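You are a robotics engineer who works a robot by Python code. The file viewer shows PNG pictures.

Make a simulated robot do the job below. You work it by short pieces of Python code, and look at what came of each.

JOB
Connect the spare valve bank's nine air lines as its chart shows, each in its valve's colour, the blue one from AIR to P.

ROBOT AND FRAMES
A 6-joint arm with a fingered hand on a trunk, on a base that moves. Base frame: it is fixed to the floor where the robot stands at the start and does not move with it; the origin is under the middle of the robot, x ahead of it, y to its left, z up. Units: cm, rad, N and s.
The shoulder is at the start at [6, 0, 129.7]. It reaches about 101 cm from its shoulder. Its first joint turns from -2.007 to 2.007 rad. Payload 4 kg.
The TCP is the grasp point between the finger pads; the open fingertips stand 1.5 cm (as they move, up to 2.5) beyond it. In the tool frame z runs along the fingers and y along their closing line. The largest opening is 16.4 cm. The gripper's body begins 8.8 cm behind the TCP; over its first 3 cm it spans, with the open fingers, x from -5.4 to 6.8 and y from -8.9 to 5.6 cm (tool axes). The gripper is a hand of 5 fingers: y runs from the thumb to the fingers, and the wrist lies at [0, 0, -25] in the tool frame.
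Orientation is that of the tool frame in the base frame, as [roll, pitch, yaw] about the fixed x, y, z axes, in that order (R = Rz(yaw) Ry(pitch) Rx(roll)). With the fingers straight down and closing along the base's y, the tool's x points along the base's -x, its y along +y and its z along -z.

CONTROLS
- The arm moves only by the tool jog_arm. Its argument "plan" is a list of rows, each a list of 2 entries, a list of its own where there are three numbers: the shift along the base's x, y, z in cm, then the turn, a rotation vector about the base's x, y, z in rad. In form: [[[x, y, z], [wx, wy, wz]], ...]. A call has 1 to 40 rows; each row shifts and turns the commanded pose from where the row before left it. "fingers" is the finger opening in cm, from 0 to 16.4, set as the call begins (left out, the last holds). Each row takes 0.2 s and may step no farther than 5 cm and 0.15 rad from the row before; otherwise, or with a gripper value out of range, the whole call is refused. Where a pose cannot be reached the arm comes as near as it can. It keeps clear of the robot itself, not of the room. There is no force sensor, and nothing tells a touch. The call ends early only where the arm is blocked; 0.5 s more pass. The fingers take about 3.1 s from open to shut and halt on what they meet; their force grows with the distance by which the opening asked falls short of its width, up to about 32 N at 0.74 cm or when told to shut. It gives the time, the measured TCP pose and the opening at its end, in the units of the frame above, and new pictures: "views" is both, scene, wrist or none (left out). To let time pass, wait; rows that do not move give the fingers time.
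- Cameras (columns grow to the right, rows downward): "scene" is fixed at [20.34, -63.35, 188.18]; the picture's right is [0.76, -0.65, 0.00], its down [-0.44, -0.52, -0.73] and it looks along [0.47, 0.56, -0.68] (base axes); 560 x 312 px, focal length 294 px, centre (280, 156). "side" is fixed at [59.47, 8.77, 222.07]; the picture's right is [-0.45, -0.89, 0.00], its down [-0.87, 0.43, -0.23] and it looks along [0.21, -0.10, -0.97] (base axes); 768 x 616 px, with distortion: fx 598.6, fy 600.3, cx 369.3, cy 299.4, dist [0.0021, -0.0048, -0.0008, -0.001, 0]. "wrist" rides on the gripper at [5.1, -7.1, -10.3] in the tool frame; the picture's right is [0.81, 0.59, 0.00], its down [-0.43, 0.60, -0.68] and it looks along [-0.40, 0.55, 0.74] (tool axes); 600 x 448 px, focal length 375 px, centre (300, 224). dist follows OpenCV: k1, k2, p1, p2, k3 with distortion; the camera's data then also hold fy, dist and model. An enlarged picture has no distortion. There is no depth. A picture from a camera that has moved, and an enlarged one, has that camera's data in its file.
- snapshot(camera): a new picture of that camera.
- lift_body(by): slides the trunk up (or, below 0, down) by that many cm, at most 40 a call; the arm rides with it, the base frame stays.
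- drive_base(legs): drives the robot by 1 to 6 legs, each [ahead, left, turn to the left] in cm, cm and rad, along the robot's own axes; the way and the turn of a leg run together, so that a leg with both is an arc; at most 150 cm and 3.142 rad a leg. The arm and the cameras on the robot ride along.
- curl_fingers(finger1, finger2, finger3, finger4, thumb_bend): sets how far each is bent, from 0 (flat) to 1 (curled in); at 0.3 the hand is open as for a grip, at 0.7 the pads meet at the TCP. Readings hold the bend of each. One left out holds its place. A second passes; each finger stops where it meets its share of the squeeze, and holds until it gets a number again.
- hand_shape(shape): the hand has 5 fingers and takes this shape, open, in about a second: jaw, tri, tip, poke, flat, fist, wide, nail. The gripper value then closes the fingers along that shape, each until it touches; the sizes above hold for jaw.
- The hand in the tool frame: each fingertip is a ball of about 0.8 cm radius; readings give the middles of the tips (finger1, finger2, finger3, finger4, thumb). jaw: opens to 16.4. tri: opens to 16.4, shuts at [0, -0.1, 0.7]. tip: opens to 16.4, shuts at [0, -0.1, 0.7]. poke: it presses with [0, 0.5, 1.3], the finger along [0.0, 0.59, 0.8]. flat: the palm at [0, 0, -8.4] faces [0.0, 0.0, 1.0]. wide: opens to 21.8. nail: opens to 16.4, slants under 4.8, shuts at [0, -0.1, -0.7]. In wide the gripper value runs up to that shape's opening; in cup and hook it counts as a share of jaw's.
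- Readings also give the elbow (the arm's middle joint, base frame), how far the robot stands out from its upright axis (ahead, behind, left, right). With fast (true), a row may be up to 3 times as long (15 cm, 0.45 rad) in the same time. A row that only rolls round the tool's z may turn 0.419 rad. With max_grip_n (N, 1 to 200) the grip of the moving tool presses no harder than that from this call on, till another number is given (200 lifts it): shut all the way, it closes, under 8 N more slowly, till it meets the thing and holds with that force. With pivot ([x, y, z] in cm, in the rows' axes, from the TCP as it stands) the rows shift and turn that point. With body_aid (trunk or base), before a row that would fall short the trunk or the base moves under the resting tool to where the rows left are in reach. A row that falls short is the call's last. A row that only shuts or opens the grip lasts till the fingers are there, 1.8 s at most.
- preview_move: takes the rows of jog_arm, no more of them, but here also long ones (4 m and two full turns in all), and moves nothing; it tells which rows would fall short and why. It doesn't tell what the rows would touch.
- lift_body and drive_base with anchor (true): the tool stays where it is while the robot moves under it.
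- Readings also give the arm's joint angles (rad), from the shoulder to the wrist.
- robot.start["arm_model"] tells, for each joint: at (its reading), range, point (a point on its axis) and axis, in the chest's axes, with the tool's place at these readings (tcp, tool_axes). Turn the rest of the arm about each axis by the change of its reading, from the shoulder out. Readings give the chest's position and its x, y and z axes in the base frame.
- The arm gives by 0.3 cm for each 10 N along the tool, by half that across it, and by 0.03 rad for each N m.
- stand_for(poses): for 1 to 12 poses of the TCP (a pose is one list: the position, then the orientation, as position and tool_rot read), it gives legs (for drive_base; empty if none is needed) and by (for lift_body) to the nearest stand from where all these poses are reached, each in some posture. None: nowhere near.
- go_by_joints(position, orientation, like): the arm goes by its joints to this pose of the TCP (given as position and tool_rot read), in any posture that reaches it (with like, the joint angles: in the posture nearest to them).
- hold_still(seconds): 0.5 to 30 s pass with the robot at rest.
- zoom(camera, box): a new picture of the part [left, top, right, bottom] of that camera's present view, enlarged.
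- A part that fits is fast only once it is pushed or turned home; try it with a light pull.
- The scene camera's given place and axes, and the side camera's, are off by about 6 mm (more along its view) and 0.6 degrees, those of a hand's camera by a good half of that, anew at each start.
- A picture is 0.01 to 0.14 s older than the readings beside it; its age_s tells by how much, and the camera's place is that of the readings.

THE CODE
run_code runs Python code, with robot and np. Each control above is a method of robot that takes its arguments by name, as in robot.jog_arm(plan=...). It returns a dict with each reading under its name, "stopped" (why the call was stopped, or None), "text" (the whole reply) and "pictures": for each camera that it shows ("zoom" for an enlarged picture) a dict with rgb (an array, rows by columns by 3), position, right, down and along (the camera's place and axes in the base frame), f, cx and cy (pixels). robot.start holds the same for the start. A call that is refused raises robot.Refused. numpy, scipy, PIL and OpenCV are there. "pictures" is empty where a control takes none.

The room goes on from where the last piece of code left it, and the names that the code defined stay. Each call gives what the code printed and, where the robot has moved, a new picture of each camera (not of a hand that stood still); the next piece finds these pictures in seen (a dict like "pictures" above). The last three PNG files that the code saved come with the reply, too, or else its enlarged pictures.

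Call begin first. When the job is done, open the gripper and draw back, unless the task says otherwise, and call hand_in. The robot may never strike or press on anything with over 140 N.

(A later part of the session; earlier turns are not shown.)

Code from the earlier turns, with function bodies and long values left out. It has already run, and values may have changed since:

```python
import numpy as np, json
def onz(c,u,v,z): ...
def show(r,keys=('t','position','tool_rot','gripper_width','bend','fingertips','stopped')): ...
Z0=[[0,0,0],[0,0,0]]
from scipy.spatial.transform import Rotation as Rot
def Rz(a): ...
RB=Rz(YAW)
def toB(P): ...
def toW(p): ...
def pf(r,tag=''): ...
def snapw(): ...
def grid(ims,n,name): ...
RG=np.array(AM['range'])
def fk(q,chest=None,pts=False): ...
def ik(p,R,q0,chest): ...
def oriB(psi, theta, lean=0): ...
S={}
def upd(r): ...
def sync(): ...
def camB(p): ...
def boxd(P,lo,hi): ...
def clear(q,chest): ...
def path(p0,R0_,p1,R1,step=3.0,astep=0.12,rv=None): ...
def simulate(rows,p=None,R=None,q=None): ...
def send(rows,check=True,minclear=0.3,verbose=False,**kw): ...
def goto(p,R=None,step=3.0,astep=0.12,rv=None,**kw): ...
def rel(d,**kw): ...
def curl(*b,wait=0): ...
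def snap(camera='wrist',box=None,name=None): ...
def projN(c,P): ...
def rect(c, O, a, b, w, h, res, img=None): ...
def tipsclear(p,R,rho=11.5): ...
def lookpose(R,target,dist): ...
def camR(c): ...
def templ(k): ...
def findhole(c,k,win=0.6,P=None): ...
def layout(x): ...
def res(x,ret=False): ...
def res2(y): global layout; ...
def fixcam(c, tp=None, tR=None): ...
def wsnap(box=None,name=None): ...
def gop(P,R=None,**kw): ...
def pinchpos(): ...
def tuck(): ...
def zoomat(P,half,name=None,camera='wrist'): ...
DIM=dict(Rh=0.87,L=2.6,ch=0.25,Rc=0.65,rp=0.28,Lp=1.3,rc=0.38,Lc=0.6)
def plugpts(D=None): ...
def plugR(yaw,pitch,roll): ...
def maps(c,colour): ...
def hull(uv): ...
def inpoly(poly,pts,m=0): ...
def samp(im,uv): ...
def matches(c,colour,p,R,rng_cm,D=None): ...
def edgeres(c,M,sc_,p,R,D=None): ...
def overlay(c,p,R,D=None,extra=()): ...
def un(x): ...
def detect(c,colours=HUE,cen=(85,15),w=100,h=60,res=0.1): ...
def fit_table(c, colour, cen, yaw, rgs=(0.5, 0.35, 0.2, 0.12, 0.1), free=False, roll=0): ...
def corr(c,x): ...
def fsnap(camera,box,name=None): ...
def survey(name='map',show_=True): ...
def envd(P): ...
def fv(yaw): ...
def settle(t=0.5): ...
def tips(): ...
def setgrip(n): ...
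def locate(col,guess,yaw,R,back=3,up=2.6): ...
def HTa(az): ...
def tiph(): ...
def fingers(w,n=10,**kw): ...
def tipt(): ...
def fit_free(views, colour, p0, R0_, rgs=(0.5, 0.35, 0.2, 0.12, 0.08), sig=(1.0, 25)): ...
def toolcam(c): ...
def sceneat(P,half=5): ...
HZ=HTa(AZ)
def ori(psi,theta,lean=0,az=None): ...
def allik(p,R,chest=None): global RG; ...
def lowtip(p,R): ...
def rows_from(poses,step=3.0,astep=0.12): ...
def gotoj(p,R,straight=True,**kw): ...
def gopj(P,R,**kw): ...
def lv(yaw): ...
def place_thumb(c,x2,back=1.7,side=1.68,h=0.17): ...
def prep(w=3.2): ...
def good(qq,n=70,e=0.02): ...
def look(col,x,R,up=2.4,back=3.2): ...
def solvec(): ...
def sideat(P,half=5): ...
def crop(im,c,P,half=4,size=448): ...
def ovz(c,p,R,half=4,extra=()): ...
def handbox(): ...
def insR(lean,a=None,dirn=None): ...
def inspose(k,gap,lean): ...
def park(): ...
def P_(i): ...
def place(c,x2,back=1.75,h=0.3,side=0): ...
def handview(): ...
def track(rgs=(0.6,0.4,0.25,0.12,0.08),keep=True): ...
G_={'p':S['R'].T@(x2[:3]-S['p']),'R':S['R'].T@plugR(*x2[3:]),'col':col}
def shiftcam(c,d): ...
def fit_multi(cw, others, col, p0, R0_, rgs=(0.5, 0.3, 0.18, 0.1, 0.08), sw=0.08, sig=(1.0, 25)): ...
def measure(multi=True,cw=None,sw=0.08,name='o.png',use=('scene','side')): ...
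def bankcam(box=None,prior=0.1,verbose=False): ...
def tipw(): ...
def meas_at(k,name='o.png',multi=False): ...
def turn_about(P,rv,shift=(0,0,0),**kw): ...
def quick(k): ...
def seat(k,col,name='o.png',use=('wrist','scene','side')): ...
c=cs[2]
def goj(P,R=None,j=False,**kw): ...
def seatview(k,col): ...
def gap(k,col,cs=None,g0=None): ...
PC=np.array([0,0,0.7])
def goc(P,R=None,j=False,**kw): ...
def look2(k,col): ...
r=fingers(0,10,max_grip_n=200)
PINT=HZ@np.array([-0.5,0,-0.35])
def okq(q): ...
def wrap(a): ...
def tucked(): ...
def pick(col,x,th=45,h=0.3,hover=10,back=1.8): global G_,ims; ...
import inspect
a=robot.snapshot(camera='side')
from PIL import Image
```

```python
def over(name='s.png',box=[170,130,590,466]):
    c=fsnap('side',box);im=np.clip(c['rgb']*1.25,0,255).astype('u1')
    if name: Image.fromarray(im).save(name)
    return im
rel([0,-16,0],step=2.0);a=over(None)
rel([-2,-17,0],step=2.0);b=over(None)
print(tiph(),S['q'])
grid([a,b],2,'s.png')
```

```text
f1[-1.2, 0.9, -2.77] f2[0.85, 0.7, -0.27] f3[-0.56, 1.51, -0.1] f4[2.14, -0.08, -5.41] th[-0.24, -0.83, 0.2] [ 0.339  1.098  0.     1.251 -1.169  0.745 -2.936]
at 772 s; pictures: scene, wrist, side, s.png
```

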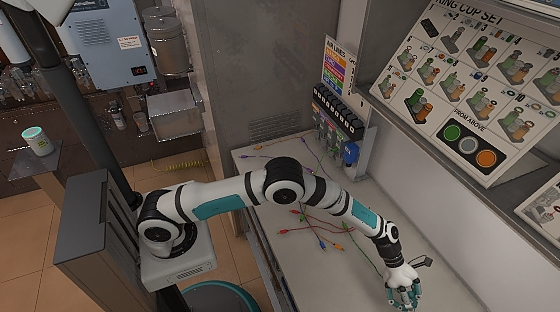

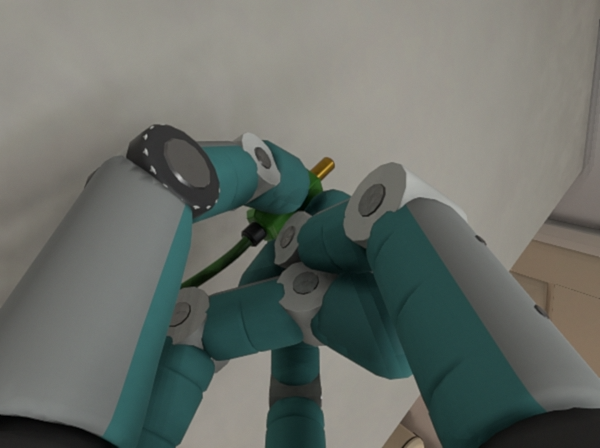

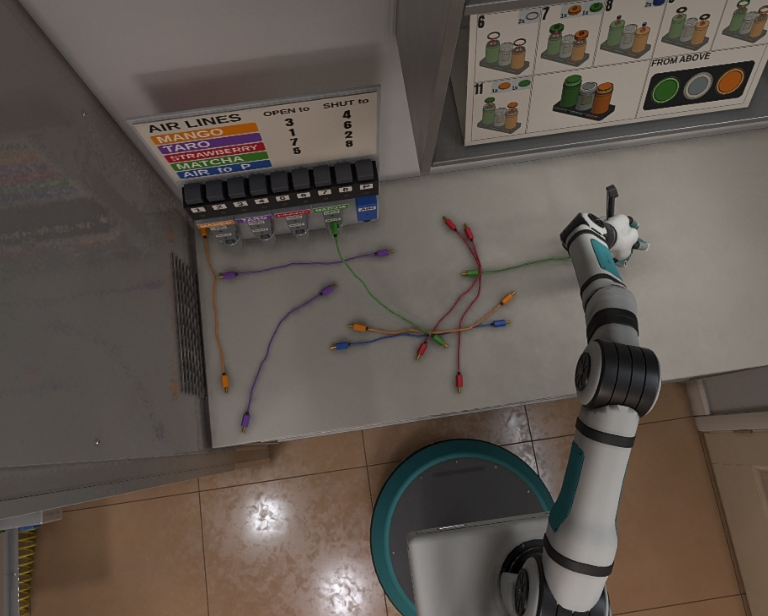

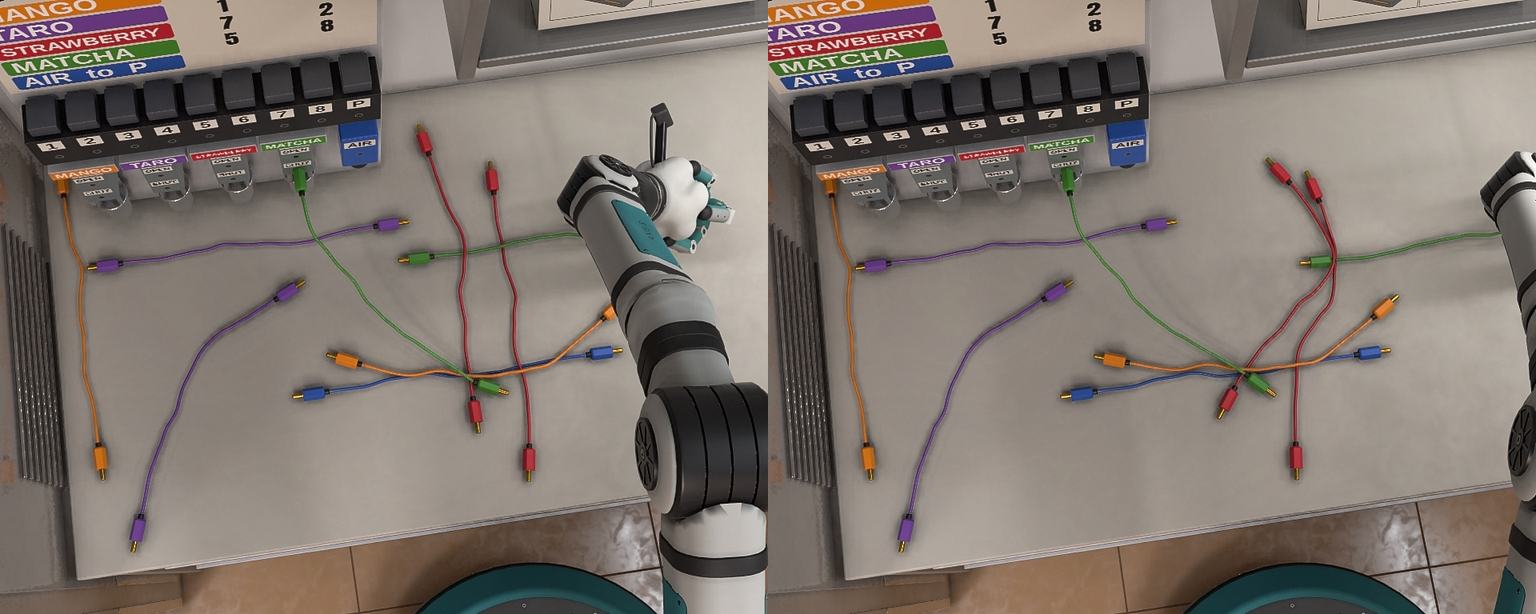

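```python
print(S['cp'])
P0=S['cp']+S['cR']@PINT
gop([87,-34,101],ori(-86,45,5),step=2.0);a=over(None)
gop([83,-26,112],ori(-80,45,5),step=2.0);b=over(None)
print(tiph(),S['q'])
c=sceneat(np.array([88,-5,92.]),14)
grid([a,b,c['rgb']],2,'s.png')
```

```text
[ 90.437 -37.612  90.913]
Traceback (most recent call last):
  File "code77", line 4, in <module>
    gop([83,-26,112],ori(-80,45,5),step=2.0);b=over(None)
    ~~~^^^^^^^^^^^^^^^^^^^^^^^^^^^^^^^^^^^^^
  File "code19", line 6, in gop
    return goto(np.array(P,float)-R@PINT,R,**kw)
  File "code11", line 56, in goto
    return send(path(S['cp'],S['cR'],np.array(p,float),R,step,astep,rv),**kw)
  File "code11", line 44, in send
    raise RuntimeError('plan refused: '+str({k:s[k] for k in('q','err','jump','clear','j6')}))
RuntimeError: plan refused: {'q': array([ 0.212,  0.453,  0.   ,  1.784, -1.062,  0.806, -3.002]), 'err': np.float64(0.07137748659763714), 'jump': np.float64(0.04618879096311923), 'clear': (np.float64(5.564728807113282), 'wrist', 'shelf'), 'j6': np.float64(0.7731991060317555)}
at 774 s; pictures: scene, wrist, side, 963_zoom.png
```

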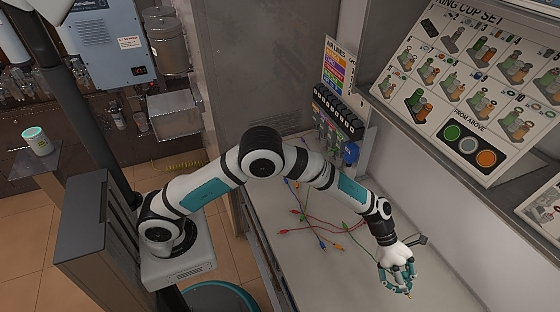

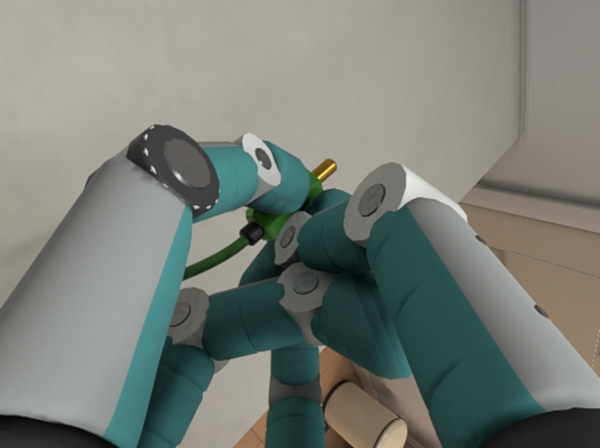

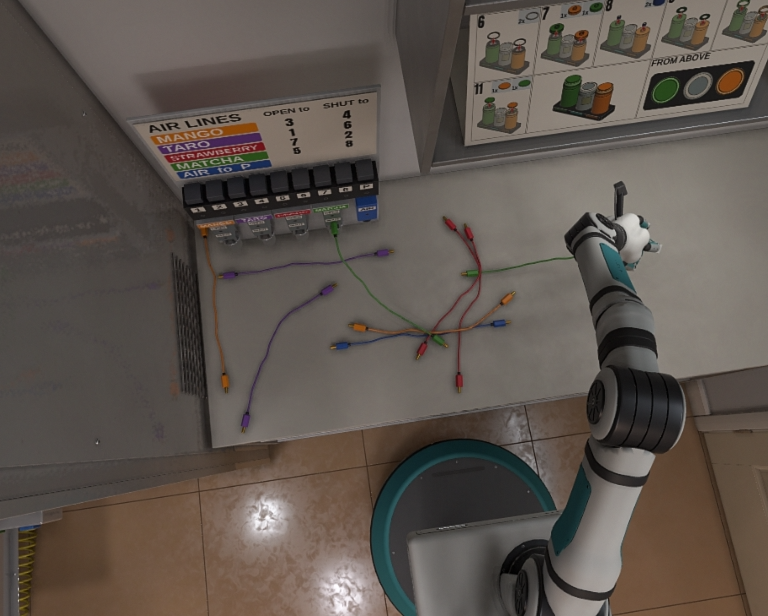

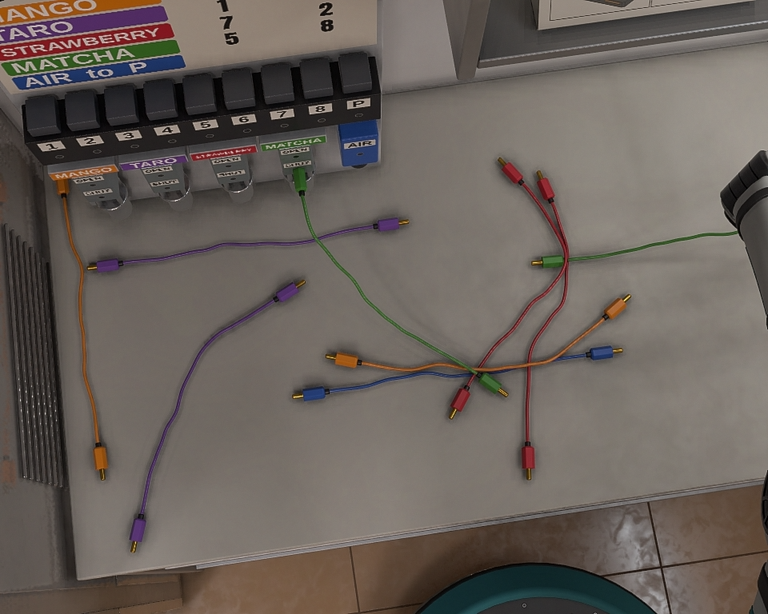

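```python
print(RG.T)
for P in ([83,-26,112],[80,-14,120]):
  for hd in (-90,-60,-30,0):
    for th,ln in ((45,5),(45,20),(45,-15),(65,5)):
        R=ori(hd,th,ln);q,q2,e=allik(np.array(P)-R@PINT,R);print(P,hd,th,ln,q.round(2),okq(q),round(clear(q,S['chest'])[0],1))
Image.fromarray(a[:10,:10]).save('s.png')
```

```text
[[-1.955 -0.314  0.     0.035 -2.862 -1.414 -3.002]
 [ 1.955  2.705  0.     2.566  2.862  1.414  3.002]]
[83, -26, 112] -90 45 5 [ 0.19  0.52  0.    1.68 -0.98  0.96 -3.01] False 3.0
[83, -26, 112] -90 45 20 [ 0.21  0.43  0.    1.85 -1.19  0.76 -2.64] True 7.5
[83, -26, 112] -90 45 -15 [ 0.17  0.68  0.    1.43 -0.87  1.26  2.92] True -1.6
[83, -26, 112] -90 65 5 [ 0.1   0.63  0.    1.71 -1.34  1.17 -2.68] True 6.8
[83, -26, 112] -60 45 5 [ 0.29  0.35  0.    1.95 -1.22  0.49  3.07] False 10.2
[83, -26, 112] -60 45 20 [ 0.36  0.29  0.    2.05 -1.64  0.26 -2.67] True 9.9
[83, -26, 112] -60 45 -15 [ 0.2   0.46  0.    1.79 -1.11  0.81  2.77] True 5.9
[83, -26, 112] -60 65 5 [ 0.2   0.41  0.    2.07 -1.93  0.77 -2.47] True 12.8
[83, -26, 112] -30 45 5 [0.47 0.28 0.   2.04 0.69 0.04 0.67] True 12.4
[83, -26, 112] -30 45 20 [ 0.56  0.3   0.    2.05  1.62  0.28 -0.14] True 12.2
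[83, -26, 112] -30 45 -15 [ 0.33  0.31  0.    2.02 -1.43  0.32  2.63] True 13.5
[83, -26, 112] -30 65 5 [ 0.44  0.32  0.    2.22 -3.08  0.54 -1.82] False 15.8
[83, -26, 112] 0 45 5 [ 0.64  0.36  0.    1.93  1.2   0.53 -0.33] True 14.9
[83, -26, 112] 0 45 20 [ 0.71  0.44  0.    1.83  1.18  0.77 -0.17] True 14.4
[83, -26, 112] 0 45 -15 [ 0.53  0.29  0.    2.04  1.54  0.21 -0.84] True 15.1
[83, -26, 112] 0 65 5 [ 0.7   0.4   0.    2.09  2.    0.74 -1.14] True 18.6
[80, -14, 120] -90 45 5 [-0.03  0.31  0.    1.76 -0.87  1.18 -3.  ] False 2.9
[80, -14, 120] -90 45 20 [-0.03  0.21  0.    1.93 -1.02  0.99 -2.69] True 4.6
[80, -14, 120] -90 45 -15 [-0.02  0.48  0.    1.53 -0.79  1.45  2.97] False -1.1
[80, -14, 120] -90 65 5 [-0.12  0.43  0.    1.79 -1.18  1.37 -2.73] True 4.7
[80, -14, 120] -60 45 5 [ 0.04  0.1   0.    2.04 -1.01  0.73  2.99] False 5.8
[80, -14, 120] -60 45 20 [ 0.1   0.02  0.    2.17 -1.16  0.49 -3.01] False 7.7
[80, -14, 120] -60 45 -15 [-0.03  0.24  0.    1.88 -0.97  1.04  2.75] True 6.0
[80, -14, 120] -60 65 5 [-0.07  0.16  0.    2.17 -1.56  0.92 -2.71] True 8.2
[80, -14, 120] -30 45 5 [ 0.22 -0.02  0.    2.19 -0.64  0.25  2.15] True 10.1
[80, -14, 120] -30 45 20 [ 0.34 -0.04  0.    2.23  0.79  0.16  0.85] True 11.2
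[80, -14, 120] -30 45 -15 [ 0.08  0.04  0.    2.13 -1.08  0.56  2.42] True 10.1
[80, -14, 120] -30 65 5 [ 0.16 -0.02  0.    2.39 -2.43  0.44 -2.32] True 13.2
[80, -14, 120] 0 45 5 [0.44 0.02 0.   2.14 0.97 0.46 0.06] True 13.4
[80, -14, 120] 0 45 20 [0.54 0.09 0.   2.09 1.13 0.69 0.04] True 13.5
[80, -14, 120] 0 45 -15 [ 0.3  -0.04  0.    2.21  0.25  0.15  0.61] True 13.5
[80, -14, 120] 0 65 5 [ 0.49  0.01  0.    2.35  2.08  0.56 -1.05] True 16.6
at 774 s; pictures: s.png
```

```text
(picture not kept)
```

```python
gop([83,-26,112],ori(-86,50,20),step=2.0);a=over(None);c=sceneat(np.array([88,-5,92.]),12)
gop([81,-18,119],ori(-86,52,22),step=1.5);b=over(None);d=sceneat(np.array([88,-5,92.]),12)
print(tiph(),S['q'])
grid([a,b,c['rgb'],d['rgb']],2,'s.png')
```

```text
f1[-1.2, 0.9, -2.77] f2[0.82, 0.59, -0.25] f3[-0.56, 1.51, -0.1] f4[2.14, -0.08, -5.41] th[-0.24, -0.83, 0.2] [ 0.024  0.25   0.     1.97  -1.225  0.935 -2.569]
at 780 s; pictures: scene, wrist, side, s.png
```

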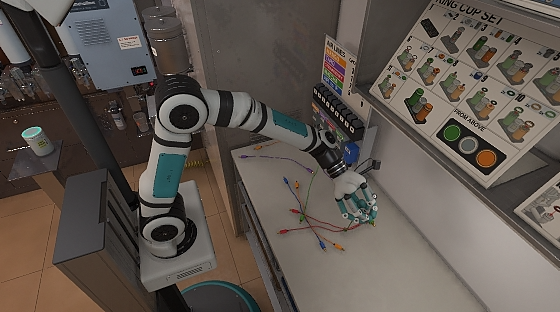

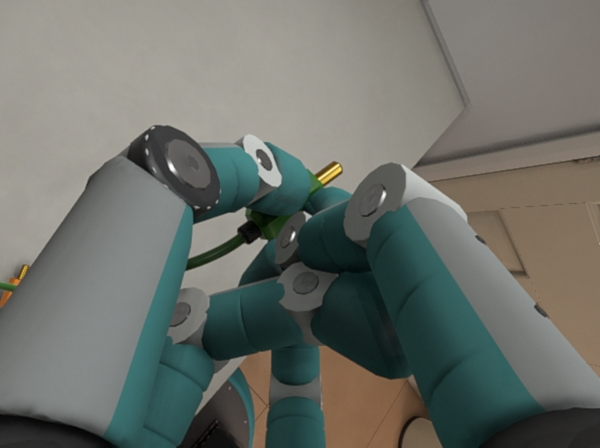

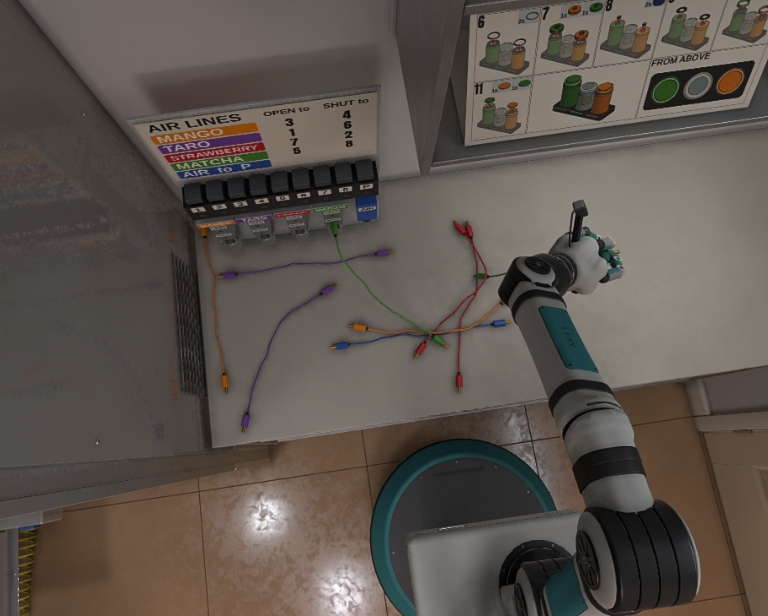

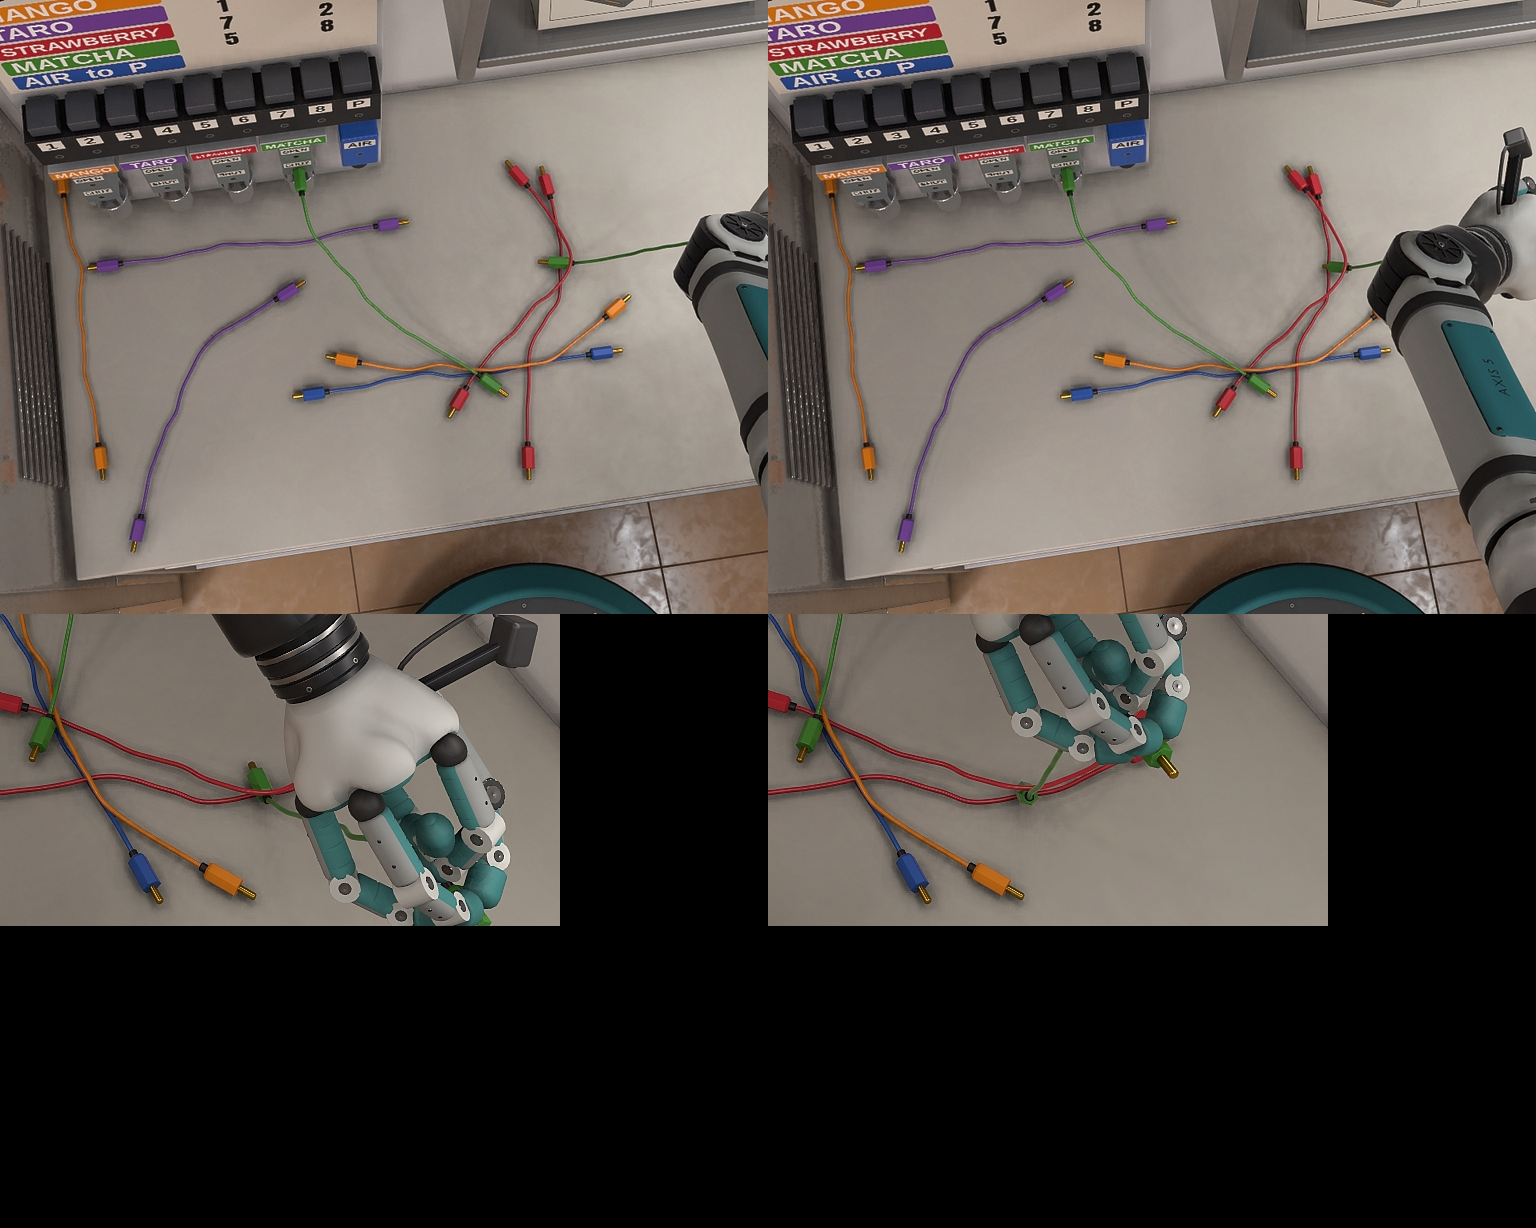

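```python
gop([79,-19,124],ori(-84,55,24),step=1.0);b=over(None);d=sceneat(np.array([88,-5,92.]),12)
print(tiph(),S['q'])
grid([b,d['rgb']],2,'s.png')
```

```text
f1[-1.2, 0.9, -2.77] f2[0.75, 0.57, -0.19] f3[-0.56, 1.51, -0.1] f4[2.14, -0.08, -5.41] th[-0.24, -0.83, 0.2] [ 0.033  0.129  0.     2.019 -1.258  0.956 -2.597]
at 782 s; pictures: scene, wrist, side, s.png
```

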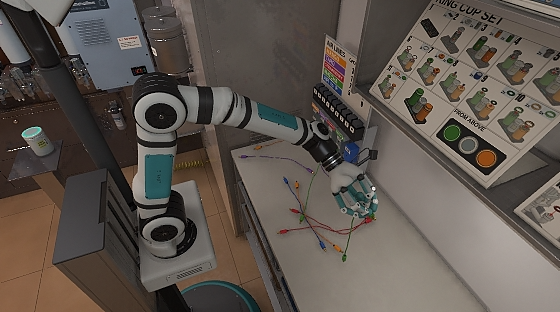

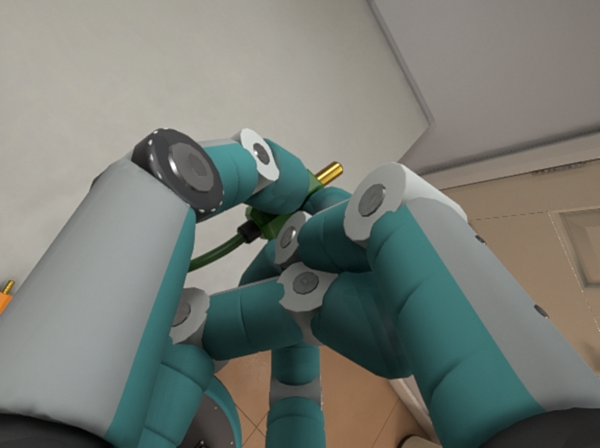

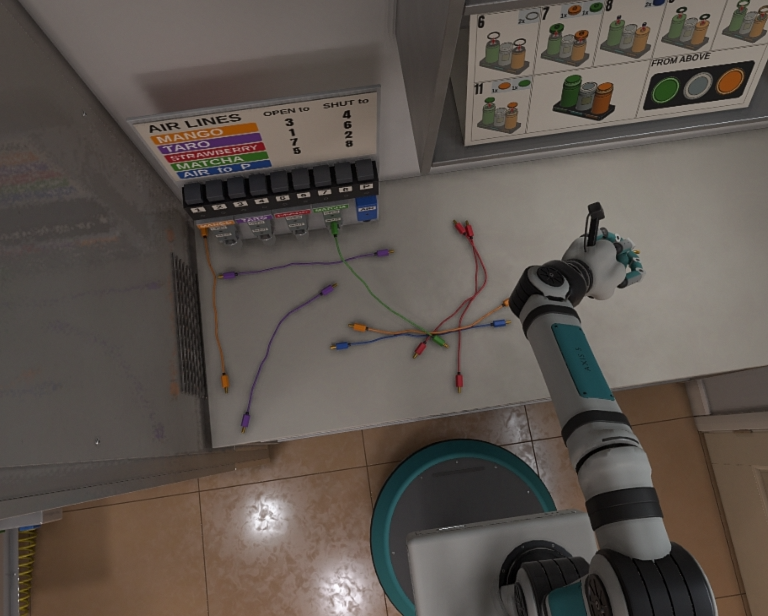

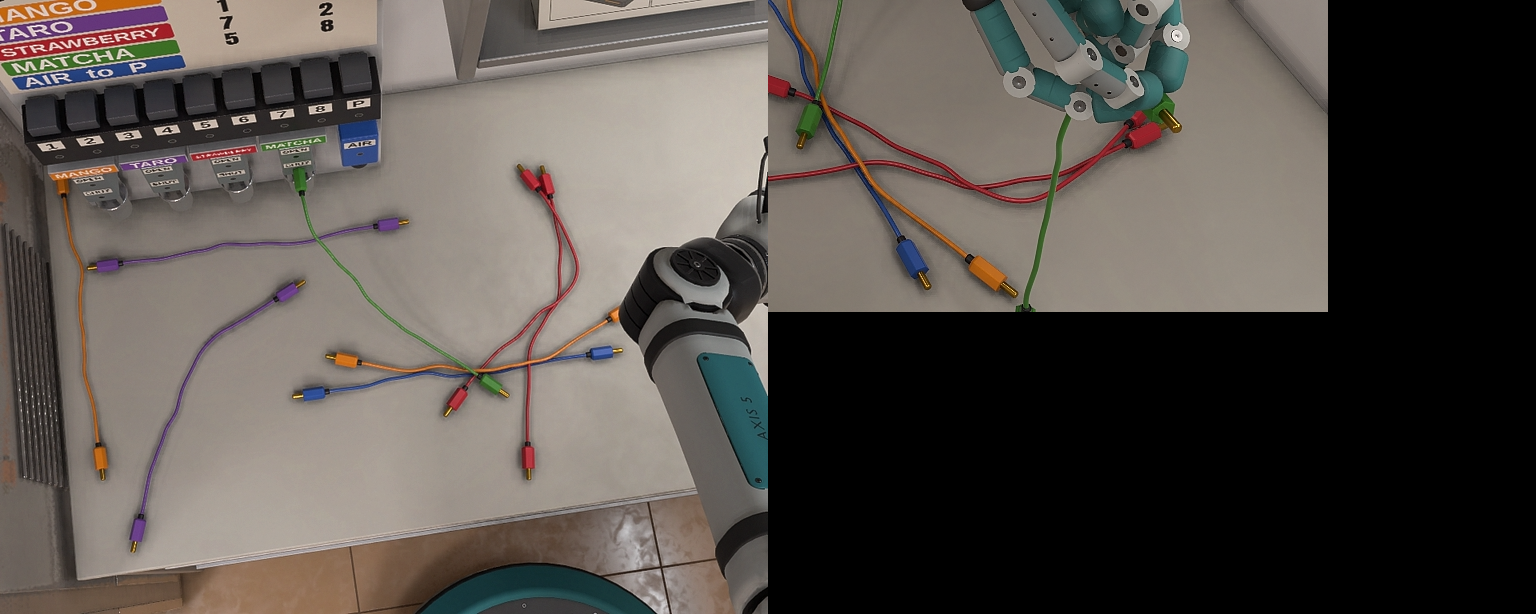

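```python
for hd,th,ln in ((-60,52,24),(-45,52,20),(-30,52,15),(-15,50,12),(0,49,12)):
    R=ori(hd,th,ln);q,q2,e=allik(np.array([84,6,124])-R@PINT,R);print(hd,th,ln,q.round(2),q2.round(2),okq(q),clear(q,S['chest']))
for g,up in ((14,8),(4,0)):
  for ln in (0,6,12,20):
    p_,R_=inspose('GO',g,ln);q,q2,e=allik(p_+[0,0,up],R_);print(g,ln,q.round(2),q2.round(2),okq(q),clear(q,S['chest']))
measure()
```

```text
-60 52 24 [-0.39  0.15  0.    1.97 -1.2   0.93 -2.65] [-0.39  0.15  0.    1.97  1.95 -0.93  0.49] True (np.float64(4.4987133559244965), 'cam', 'shelf')
-45 52 20 [-0.33  0.06  0.    2.07 -1.25  0.71 -2.85] [-0.33  0.06  0.    2.07  1.9  -0.71  0.29] True (np.float64(5.8720725228470085), 'cam', 'shelf')
-30 52 15 [-0.26 -0.01  0.    2.13 -1.24  0.48 -3.13] [-0.26 -0.01  0.    2.13  1.9  -0.48  0.02] False (np.float64(7.380423850292732), 'cam', 'shelf')
-15 50 12 [-0.15 -0.05  0.    2.15 -0.86  0.24  2.52] [-0.15 -0.05  0.    2.15  2.28 -0.24 -0.62] True (np.float64(8.955516987093024), 'cam', 'shelf')
0 49 12 [-0.02 -0.05  0.    2.15  0.63  0.22  0.8 ] [-0.02 -0.05  0.    2.15 -2.51 -0.22 -2.34] True (np.float64(9.172847760195495), 'palm', 'shelf')
14 0 [-0.62  0.32  0.    2.   -1.4   0.45  3.01] [-0.62  0.32  0.    2.    1.74 -0.45 -0.13] False (np.float64(19.180067862564712), 'palm', 'shelf')
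14 6 [-0.59  0.3   0.    2.03 -1.5   0.36 -3.12] [-0.59  0.3   0.    2.03  1.64 -0.36  0.02] False (np.float64(18.710194398044212), 'palm', 'shelf')
14 12 [-0.55  0.28  0.    2.06 -1.69  0.27 -2.88] [-0.55  0.28  0.    2.06  1.45 -0.27  0.26] True (np.float64(18.318186065321353), 'palm', 'shelf')
14 20 [-0.5   0.27  0.    2.11 -2.21  0.19 -2.29] [-0.5   0.27  0.    2.11  0.93 -0.19  0.85] True (np.float64(17.933157794844437), 'palm', 'shelf')
4 0 [-0.52  0.65  0.    1.71 -1.56  0.37  3.11] [-0.52  0.65  0.    1.71  1.58 -0.37 -0.04] False (np.float64(9.355279379023752), 'palm', 'bank')
4 6 [-0.49  0.64  0.    1.74 -1.73  0.29 -2.96] [-0.49  0.64  0.    1.74  1.41 -0.29  0.19] True (np.float64(9.352202706647983), 'palm', 'bank')
4 12 [-0.46  0.62  0.    1.78 -2.03  0.22 -2.6 ] [-0.46  0.62  0.    1.78  1.11 -0.22  0.54] True (np.float64(9.349580991301618), 'palm', 'bank')
4 20 [-0.41  0.61  0.    1.81 -2.69  0.19 -1.87] [-0.41  0.61  0.    1.81  0.45 -0.19  1.27] True (np.float64(9.35071046547149), 'palm', 'bank')
measure: face [ 78.75 -21.07 123.64] axis [-0.059 -0.982  0.178] | hand [0.48 0.67 1.94] [0.74 0.07 0.67] alpha 48 [63, 52, 57] [-0.04  0.29  0.32]
at 784 s; pictures: o.png
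```

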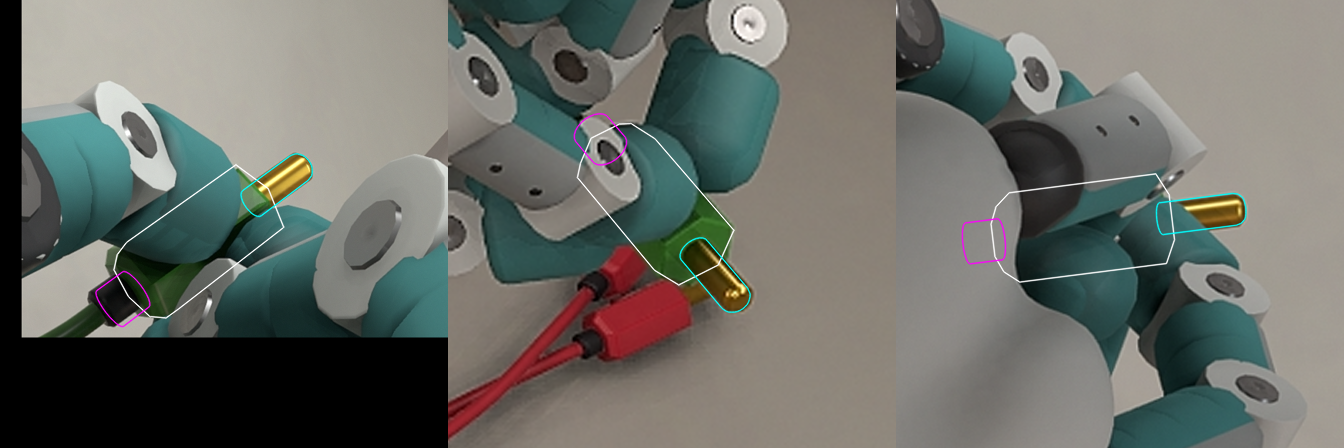

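```python
gop([82,3,124],ori(-55,56,26),step=2.0);settle(1.0)
b=over(None);d=sceneat(np.array([84,8,95.]),16)
print(tiph(),S['q'])
grid([b,d['rgb']],2,'s.png')
```

```text
f1[-1.2, 0.9, -2.77] f2[0.79, 0.51, -0.24] f3[-0.56, 1.51, -0.1] f4[2.14, -0.08, -5.41] th[-0.24, -0.83, 0.2] [-0.354  0.047  0.     2.131 -1.356  0.85  -2.545]
at 789 s; pictures: scene, wrist, side, s.png
```

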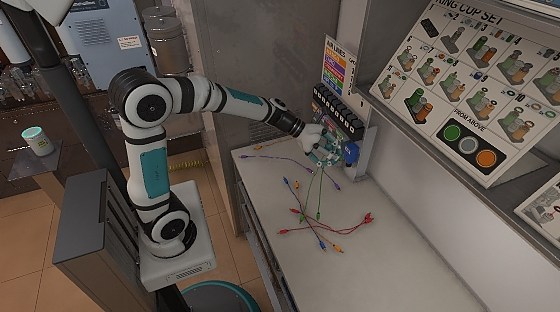

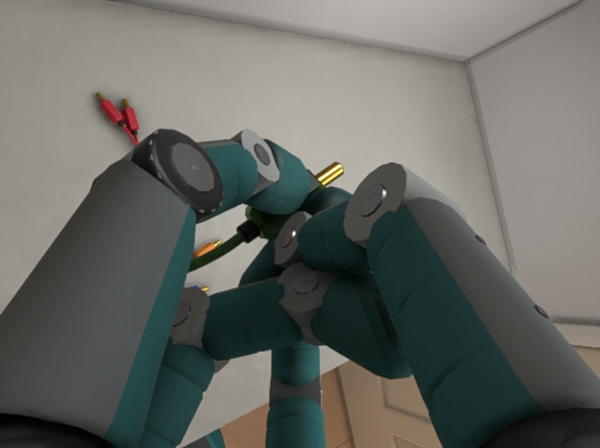

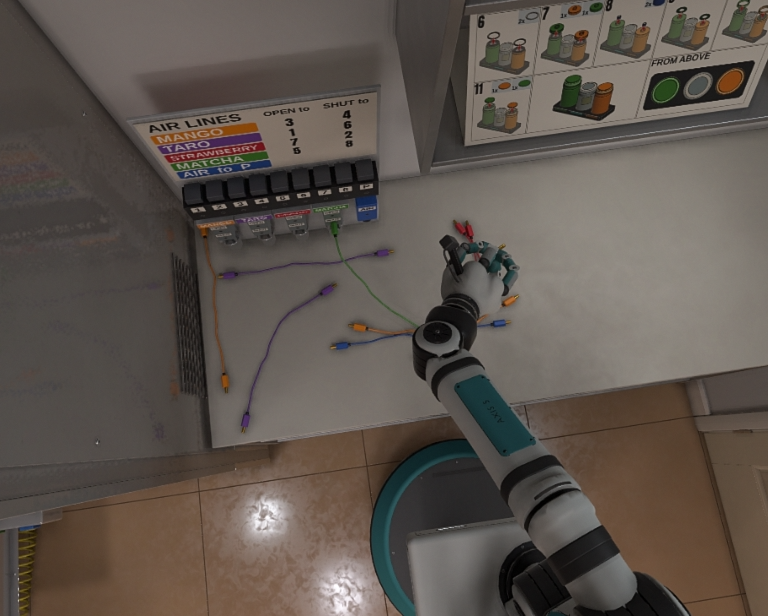

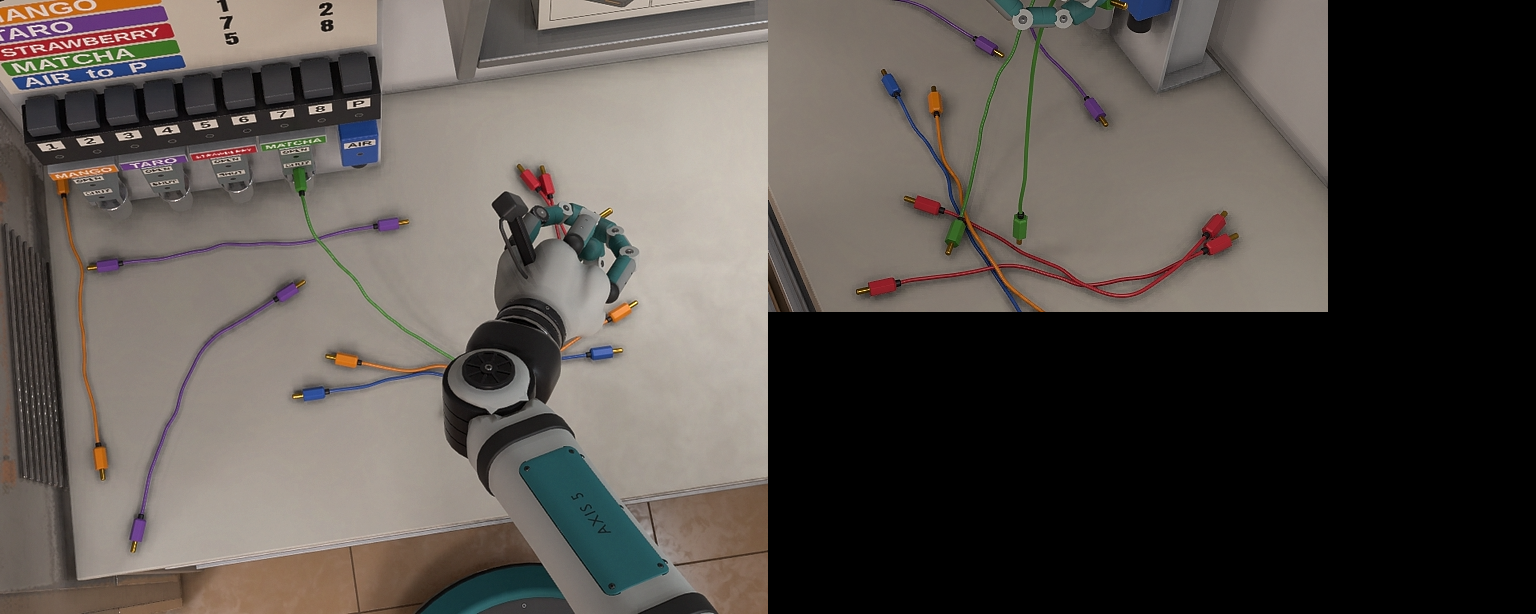

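```python
gop([87,8,124.5],ori(-45,58,26),step=2.0);settle(0.5)
d0=sceneat(np.array([84,12,92.]),16)
p_,R_=inspose('GO',12,12);gotoj(p_+[0,-6,13],R_)
d1=sceneat(np.array([84,12,92.]),16)
p_,R_=inspose('GO',10,12);gotoj(p_+[0,0,3],R_)
b=over(None);d=sceneat(np.array([84,12,92.]),16)
print(tiph(),S['q'])
grid([b,np.vstack([d1['rgb'],d['rgb']])],2,'s.png')
```

```text
f1[-1.2, 0.9, -2.77] f2[0.77, 0.44, -0.23] f3[-0.56, 1.51, -0.1] f4[2.14, -0.08, -5.41] th[-0.29, -0.75, 0.25] [-0.487  0.449  0.     1.908 -1.262  0.178  2.918]
at 808 s; pictures: scene, wrist, side, s.png
```

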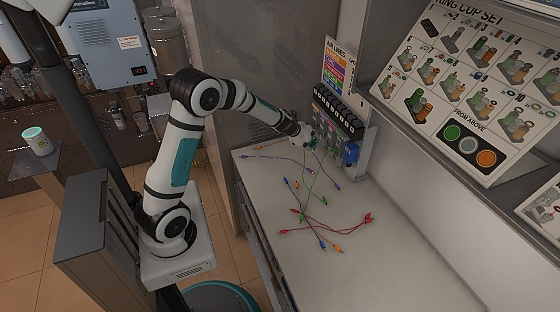

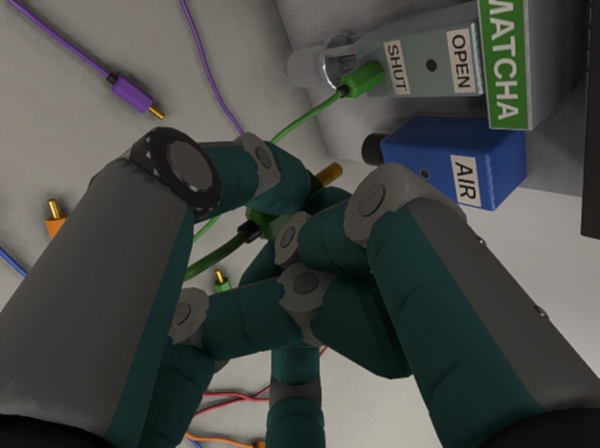

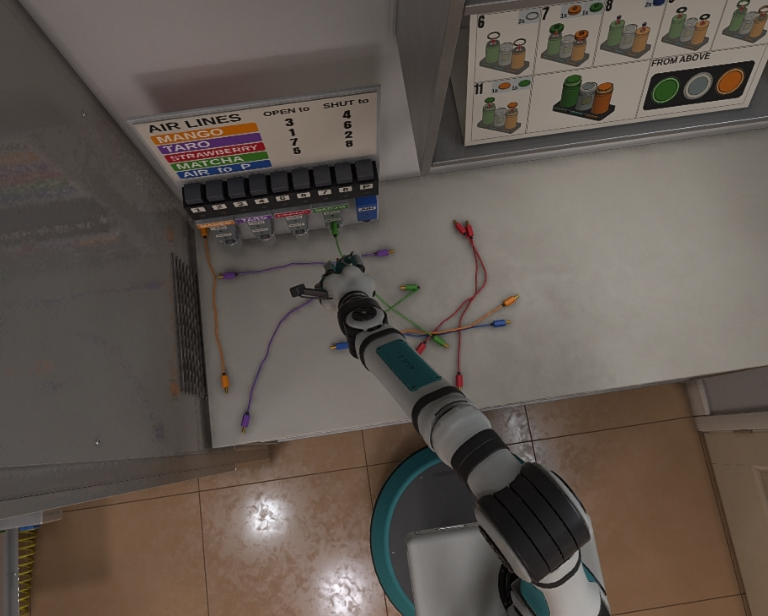

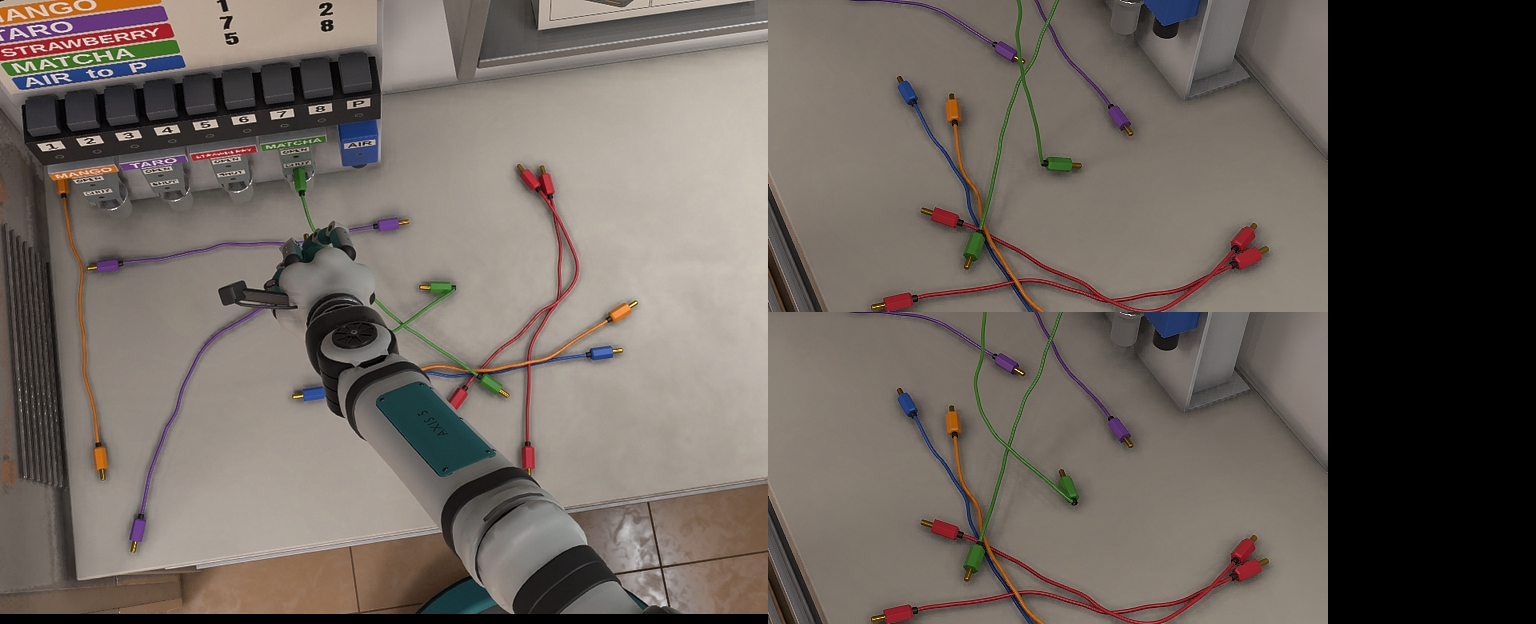

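```python
print(robot.start['arm_model'])
print(robot.start['joint angles'])
Image.fromarray(a[:10,:10]).save('s.png')
```

```text
{'at': [0.95557, 0.02705, 0.0, 1.8127, -0.00017, 1.30184, -2.52636], 'range': [[-1.95477, 1.95477], [-0.31416, 2.70526], [0.0, 0.0], [0.03491, 2.56563], [-2.86234, 2.86234], [-1.41372, 1.41372], [-3.00197, 3.00197]], 'point': [[5.95, 0.02, -9.96], [5.95, 0.02, 0.04], [6.11, -0.21, 10.61], [8.73, -3.93, 35.19], [16.53, -14.96, 35.52], [31.82, -36.61, 28.22], [31.83, -36.61, 21.22]], 'axis': [[0.0004, -0.0002, -1.0], [0.8167, 0.5771, 0.0002], [0.0, 0.0, 0.0], [0.8167, 0.5771, 0.0002], [0.5564, -0.7873, -0.2655], [0.8167, 0.5771, 0.0001], [0.0003, -0.0001, -1.0]], 'slides': [False, False, False, False, False, False, False], 'tcp': [31.83, -36.61, 3.22], 'tool_axes': [[-1.0, 0.0, -0.0003], [0.0, 1.0, -0.0001], [0.0003, -0.0001, -1.0]]}
[0.956, 0.028, 0.0, 1.813, 0.0, 1.302, -2.527]
at 808 s; pictures: s.png
```

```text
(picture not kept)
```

```python
rel([-5,0,4]);print(S['q'])
q1,q2,e=allik(S['cp'],S['cR']);print(q1.round(3),q2.round(3))
pos=toW(S['cp']);rot=Rot.from_matrix(RB@S['cR']).as_euler('xyz')
print(pos,rot,S['r']['position'],S['r']['tool_rot'])
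r=upd(robot.go_by_joints(position=pos.tolist(),orientation=rot.tolist(),like=q2.tolist()));print(r['text'][:300]);print(S['q'],S['p']-S['cp'])
r=upd(robot.jog_arm(plan=[Z0]*2));print(S['q'],S['p']-S['cp'])
rel([-1,0,1]);print(S['q'],S['p']-S['cp'])
b=over()
```

```text
[-0.532  0.278  0.     2.04  -1.127  0.222  2.813]
[-0.537  0.278  0.     2.038 -1.139  0.223  2.825] [-0.537  0.278  0.     2.038  2.003 -0.223 -0.317]
[ 87.71    1.941 111.748] [ 3.05  -0.747  0.049] [87.71, 1.67, 111.49] [3.051, -0.741, 0.045]
Traceback (most recent call last):
  File "code85", line 5, in <module>
    r=upd(robot.go_by_joints(position=pos.tolist(),orientation=rot.tolist(),like=q2.tolist()));print(r['text'][:300]);print(S['q'],S['p']-S['cp'])
          ~~~~~~~~~~~~~~~~~~^^^^^^^^^^^^^^^^^^^^^^^^^^^^^^^^^^^^^^^^^^^^^^^^^^^^^^^^^^^^^^^^^
Refused: it found no way there; nothing moved
at 809 s; pictures: scene, wrist, side
```

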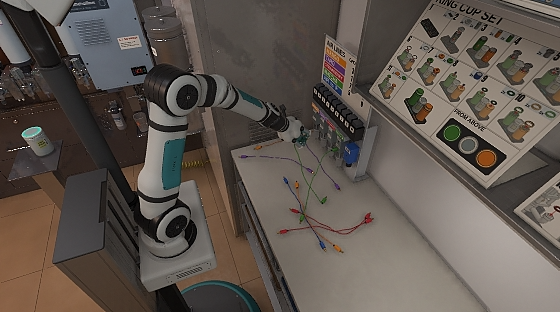

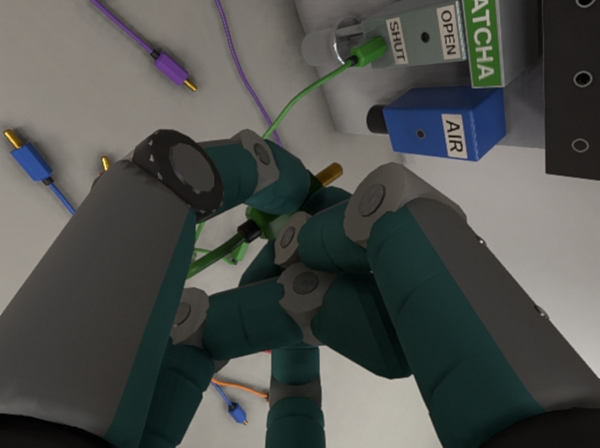

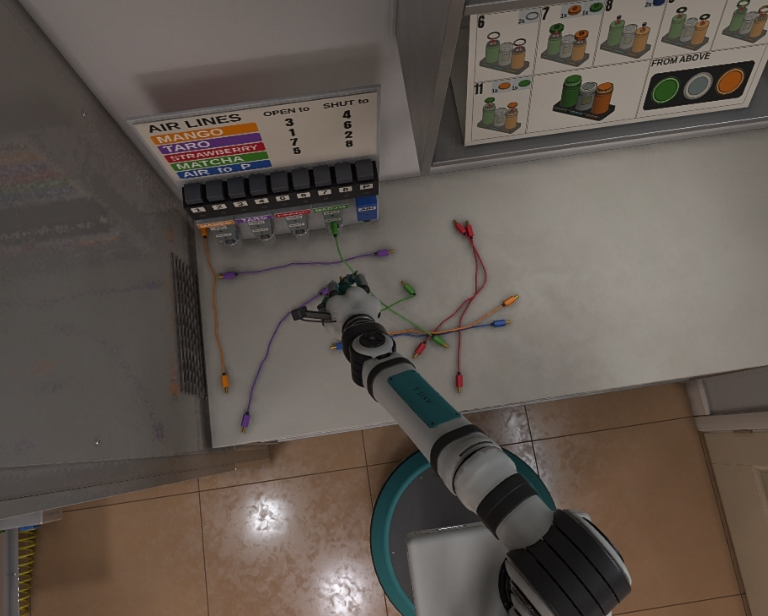

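```python
def qpath(qs,keep=False,dq=0.09):
    # pure joint-space path through the waypoints, as rows
    q0=ik(S['cp'],S['cR'],S['q'],S['chest'])[0];poses=[]
    for q1 in qs:
        n=int(max(1,np.ceil(np.abs(q1-q0).max()/dq)))
        for k in range(1,n+1): poses.append(fk(q0+(q1-q0)*k/n,S['chest']))
        q0=q1
    return rows_from(poses,3.5,0.14)
pk,Rk=S['cp'].copy(),S['cR'].copy()
w1=q1.copy();w1[5]=0.15
w2=q2.copy();w2[5]=0.15
rows=qpath([w1,w2],dq=0.15);s=simulate(rows);print(len(rows),s['q'].round(2),s['clear'],s['jump'],s['err'])
send(rows);print(S['q'],S['p']-S['cp'])
rows=qpath([q2],dq=0.05);s=simulate(rows);print(len(rows),s['q'].round(2),s['clear'],s['jump'],s['err'])
print(robot.preview_move(plan=[[toW(d).round(4).tolist(),toW(w).round(5).tolist()] for d,w in rows])['text'])
b=over()
```

```text
22 [-0.54  0.28  0.    2.04  2.    0.15 -0.32] (np.float64(18.97058383590819), 'palm', 'shelf') 0.1496068224154664 1.8092001548089485e-05
[-0.538  0.279  0.     2.037  1.977  0.143 -0.291] [-0.018 -0.051 -0.208]
8 [-0.54  0.28  0.    2.04  2.   -0.22 -0.32] (np.float64(18.488235180662247), 'palm', 'shelf') 0.0466780300103593 4.3015361802424406e-05
every row is in reach
fingertips at the last pose, as now bent (base frame): [[84.8, 1.5, 112.7], [88.0, 1.2, 112.2], [86.9, 0.5, 111.1], [85.7, 1.5, 116.9], [87.9, 2.6, 111.4]]
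at 815 s; pictures: scene, wrist, side, s.png
```

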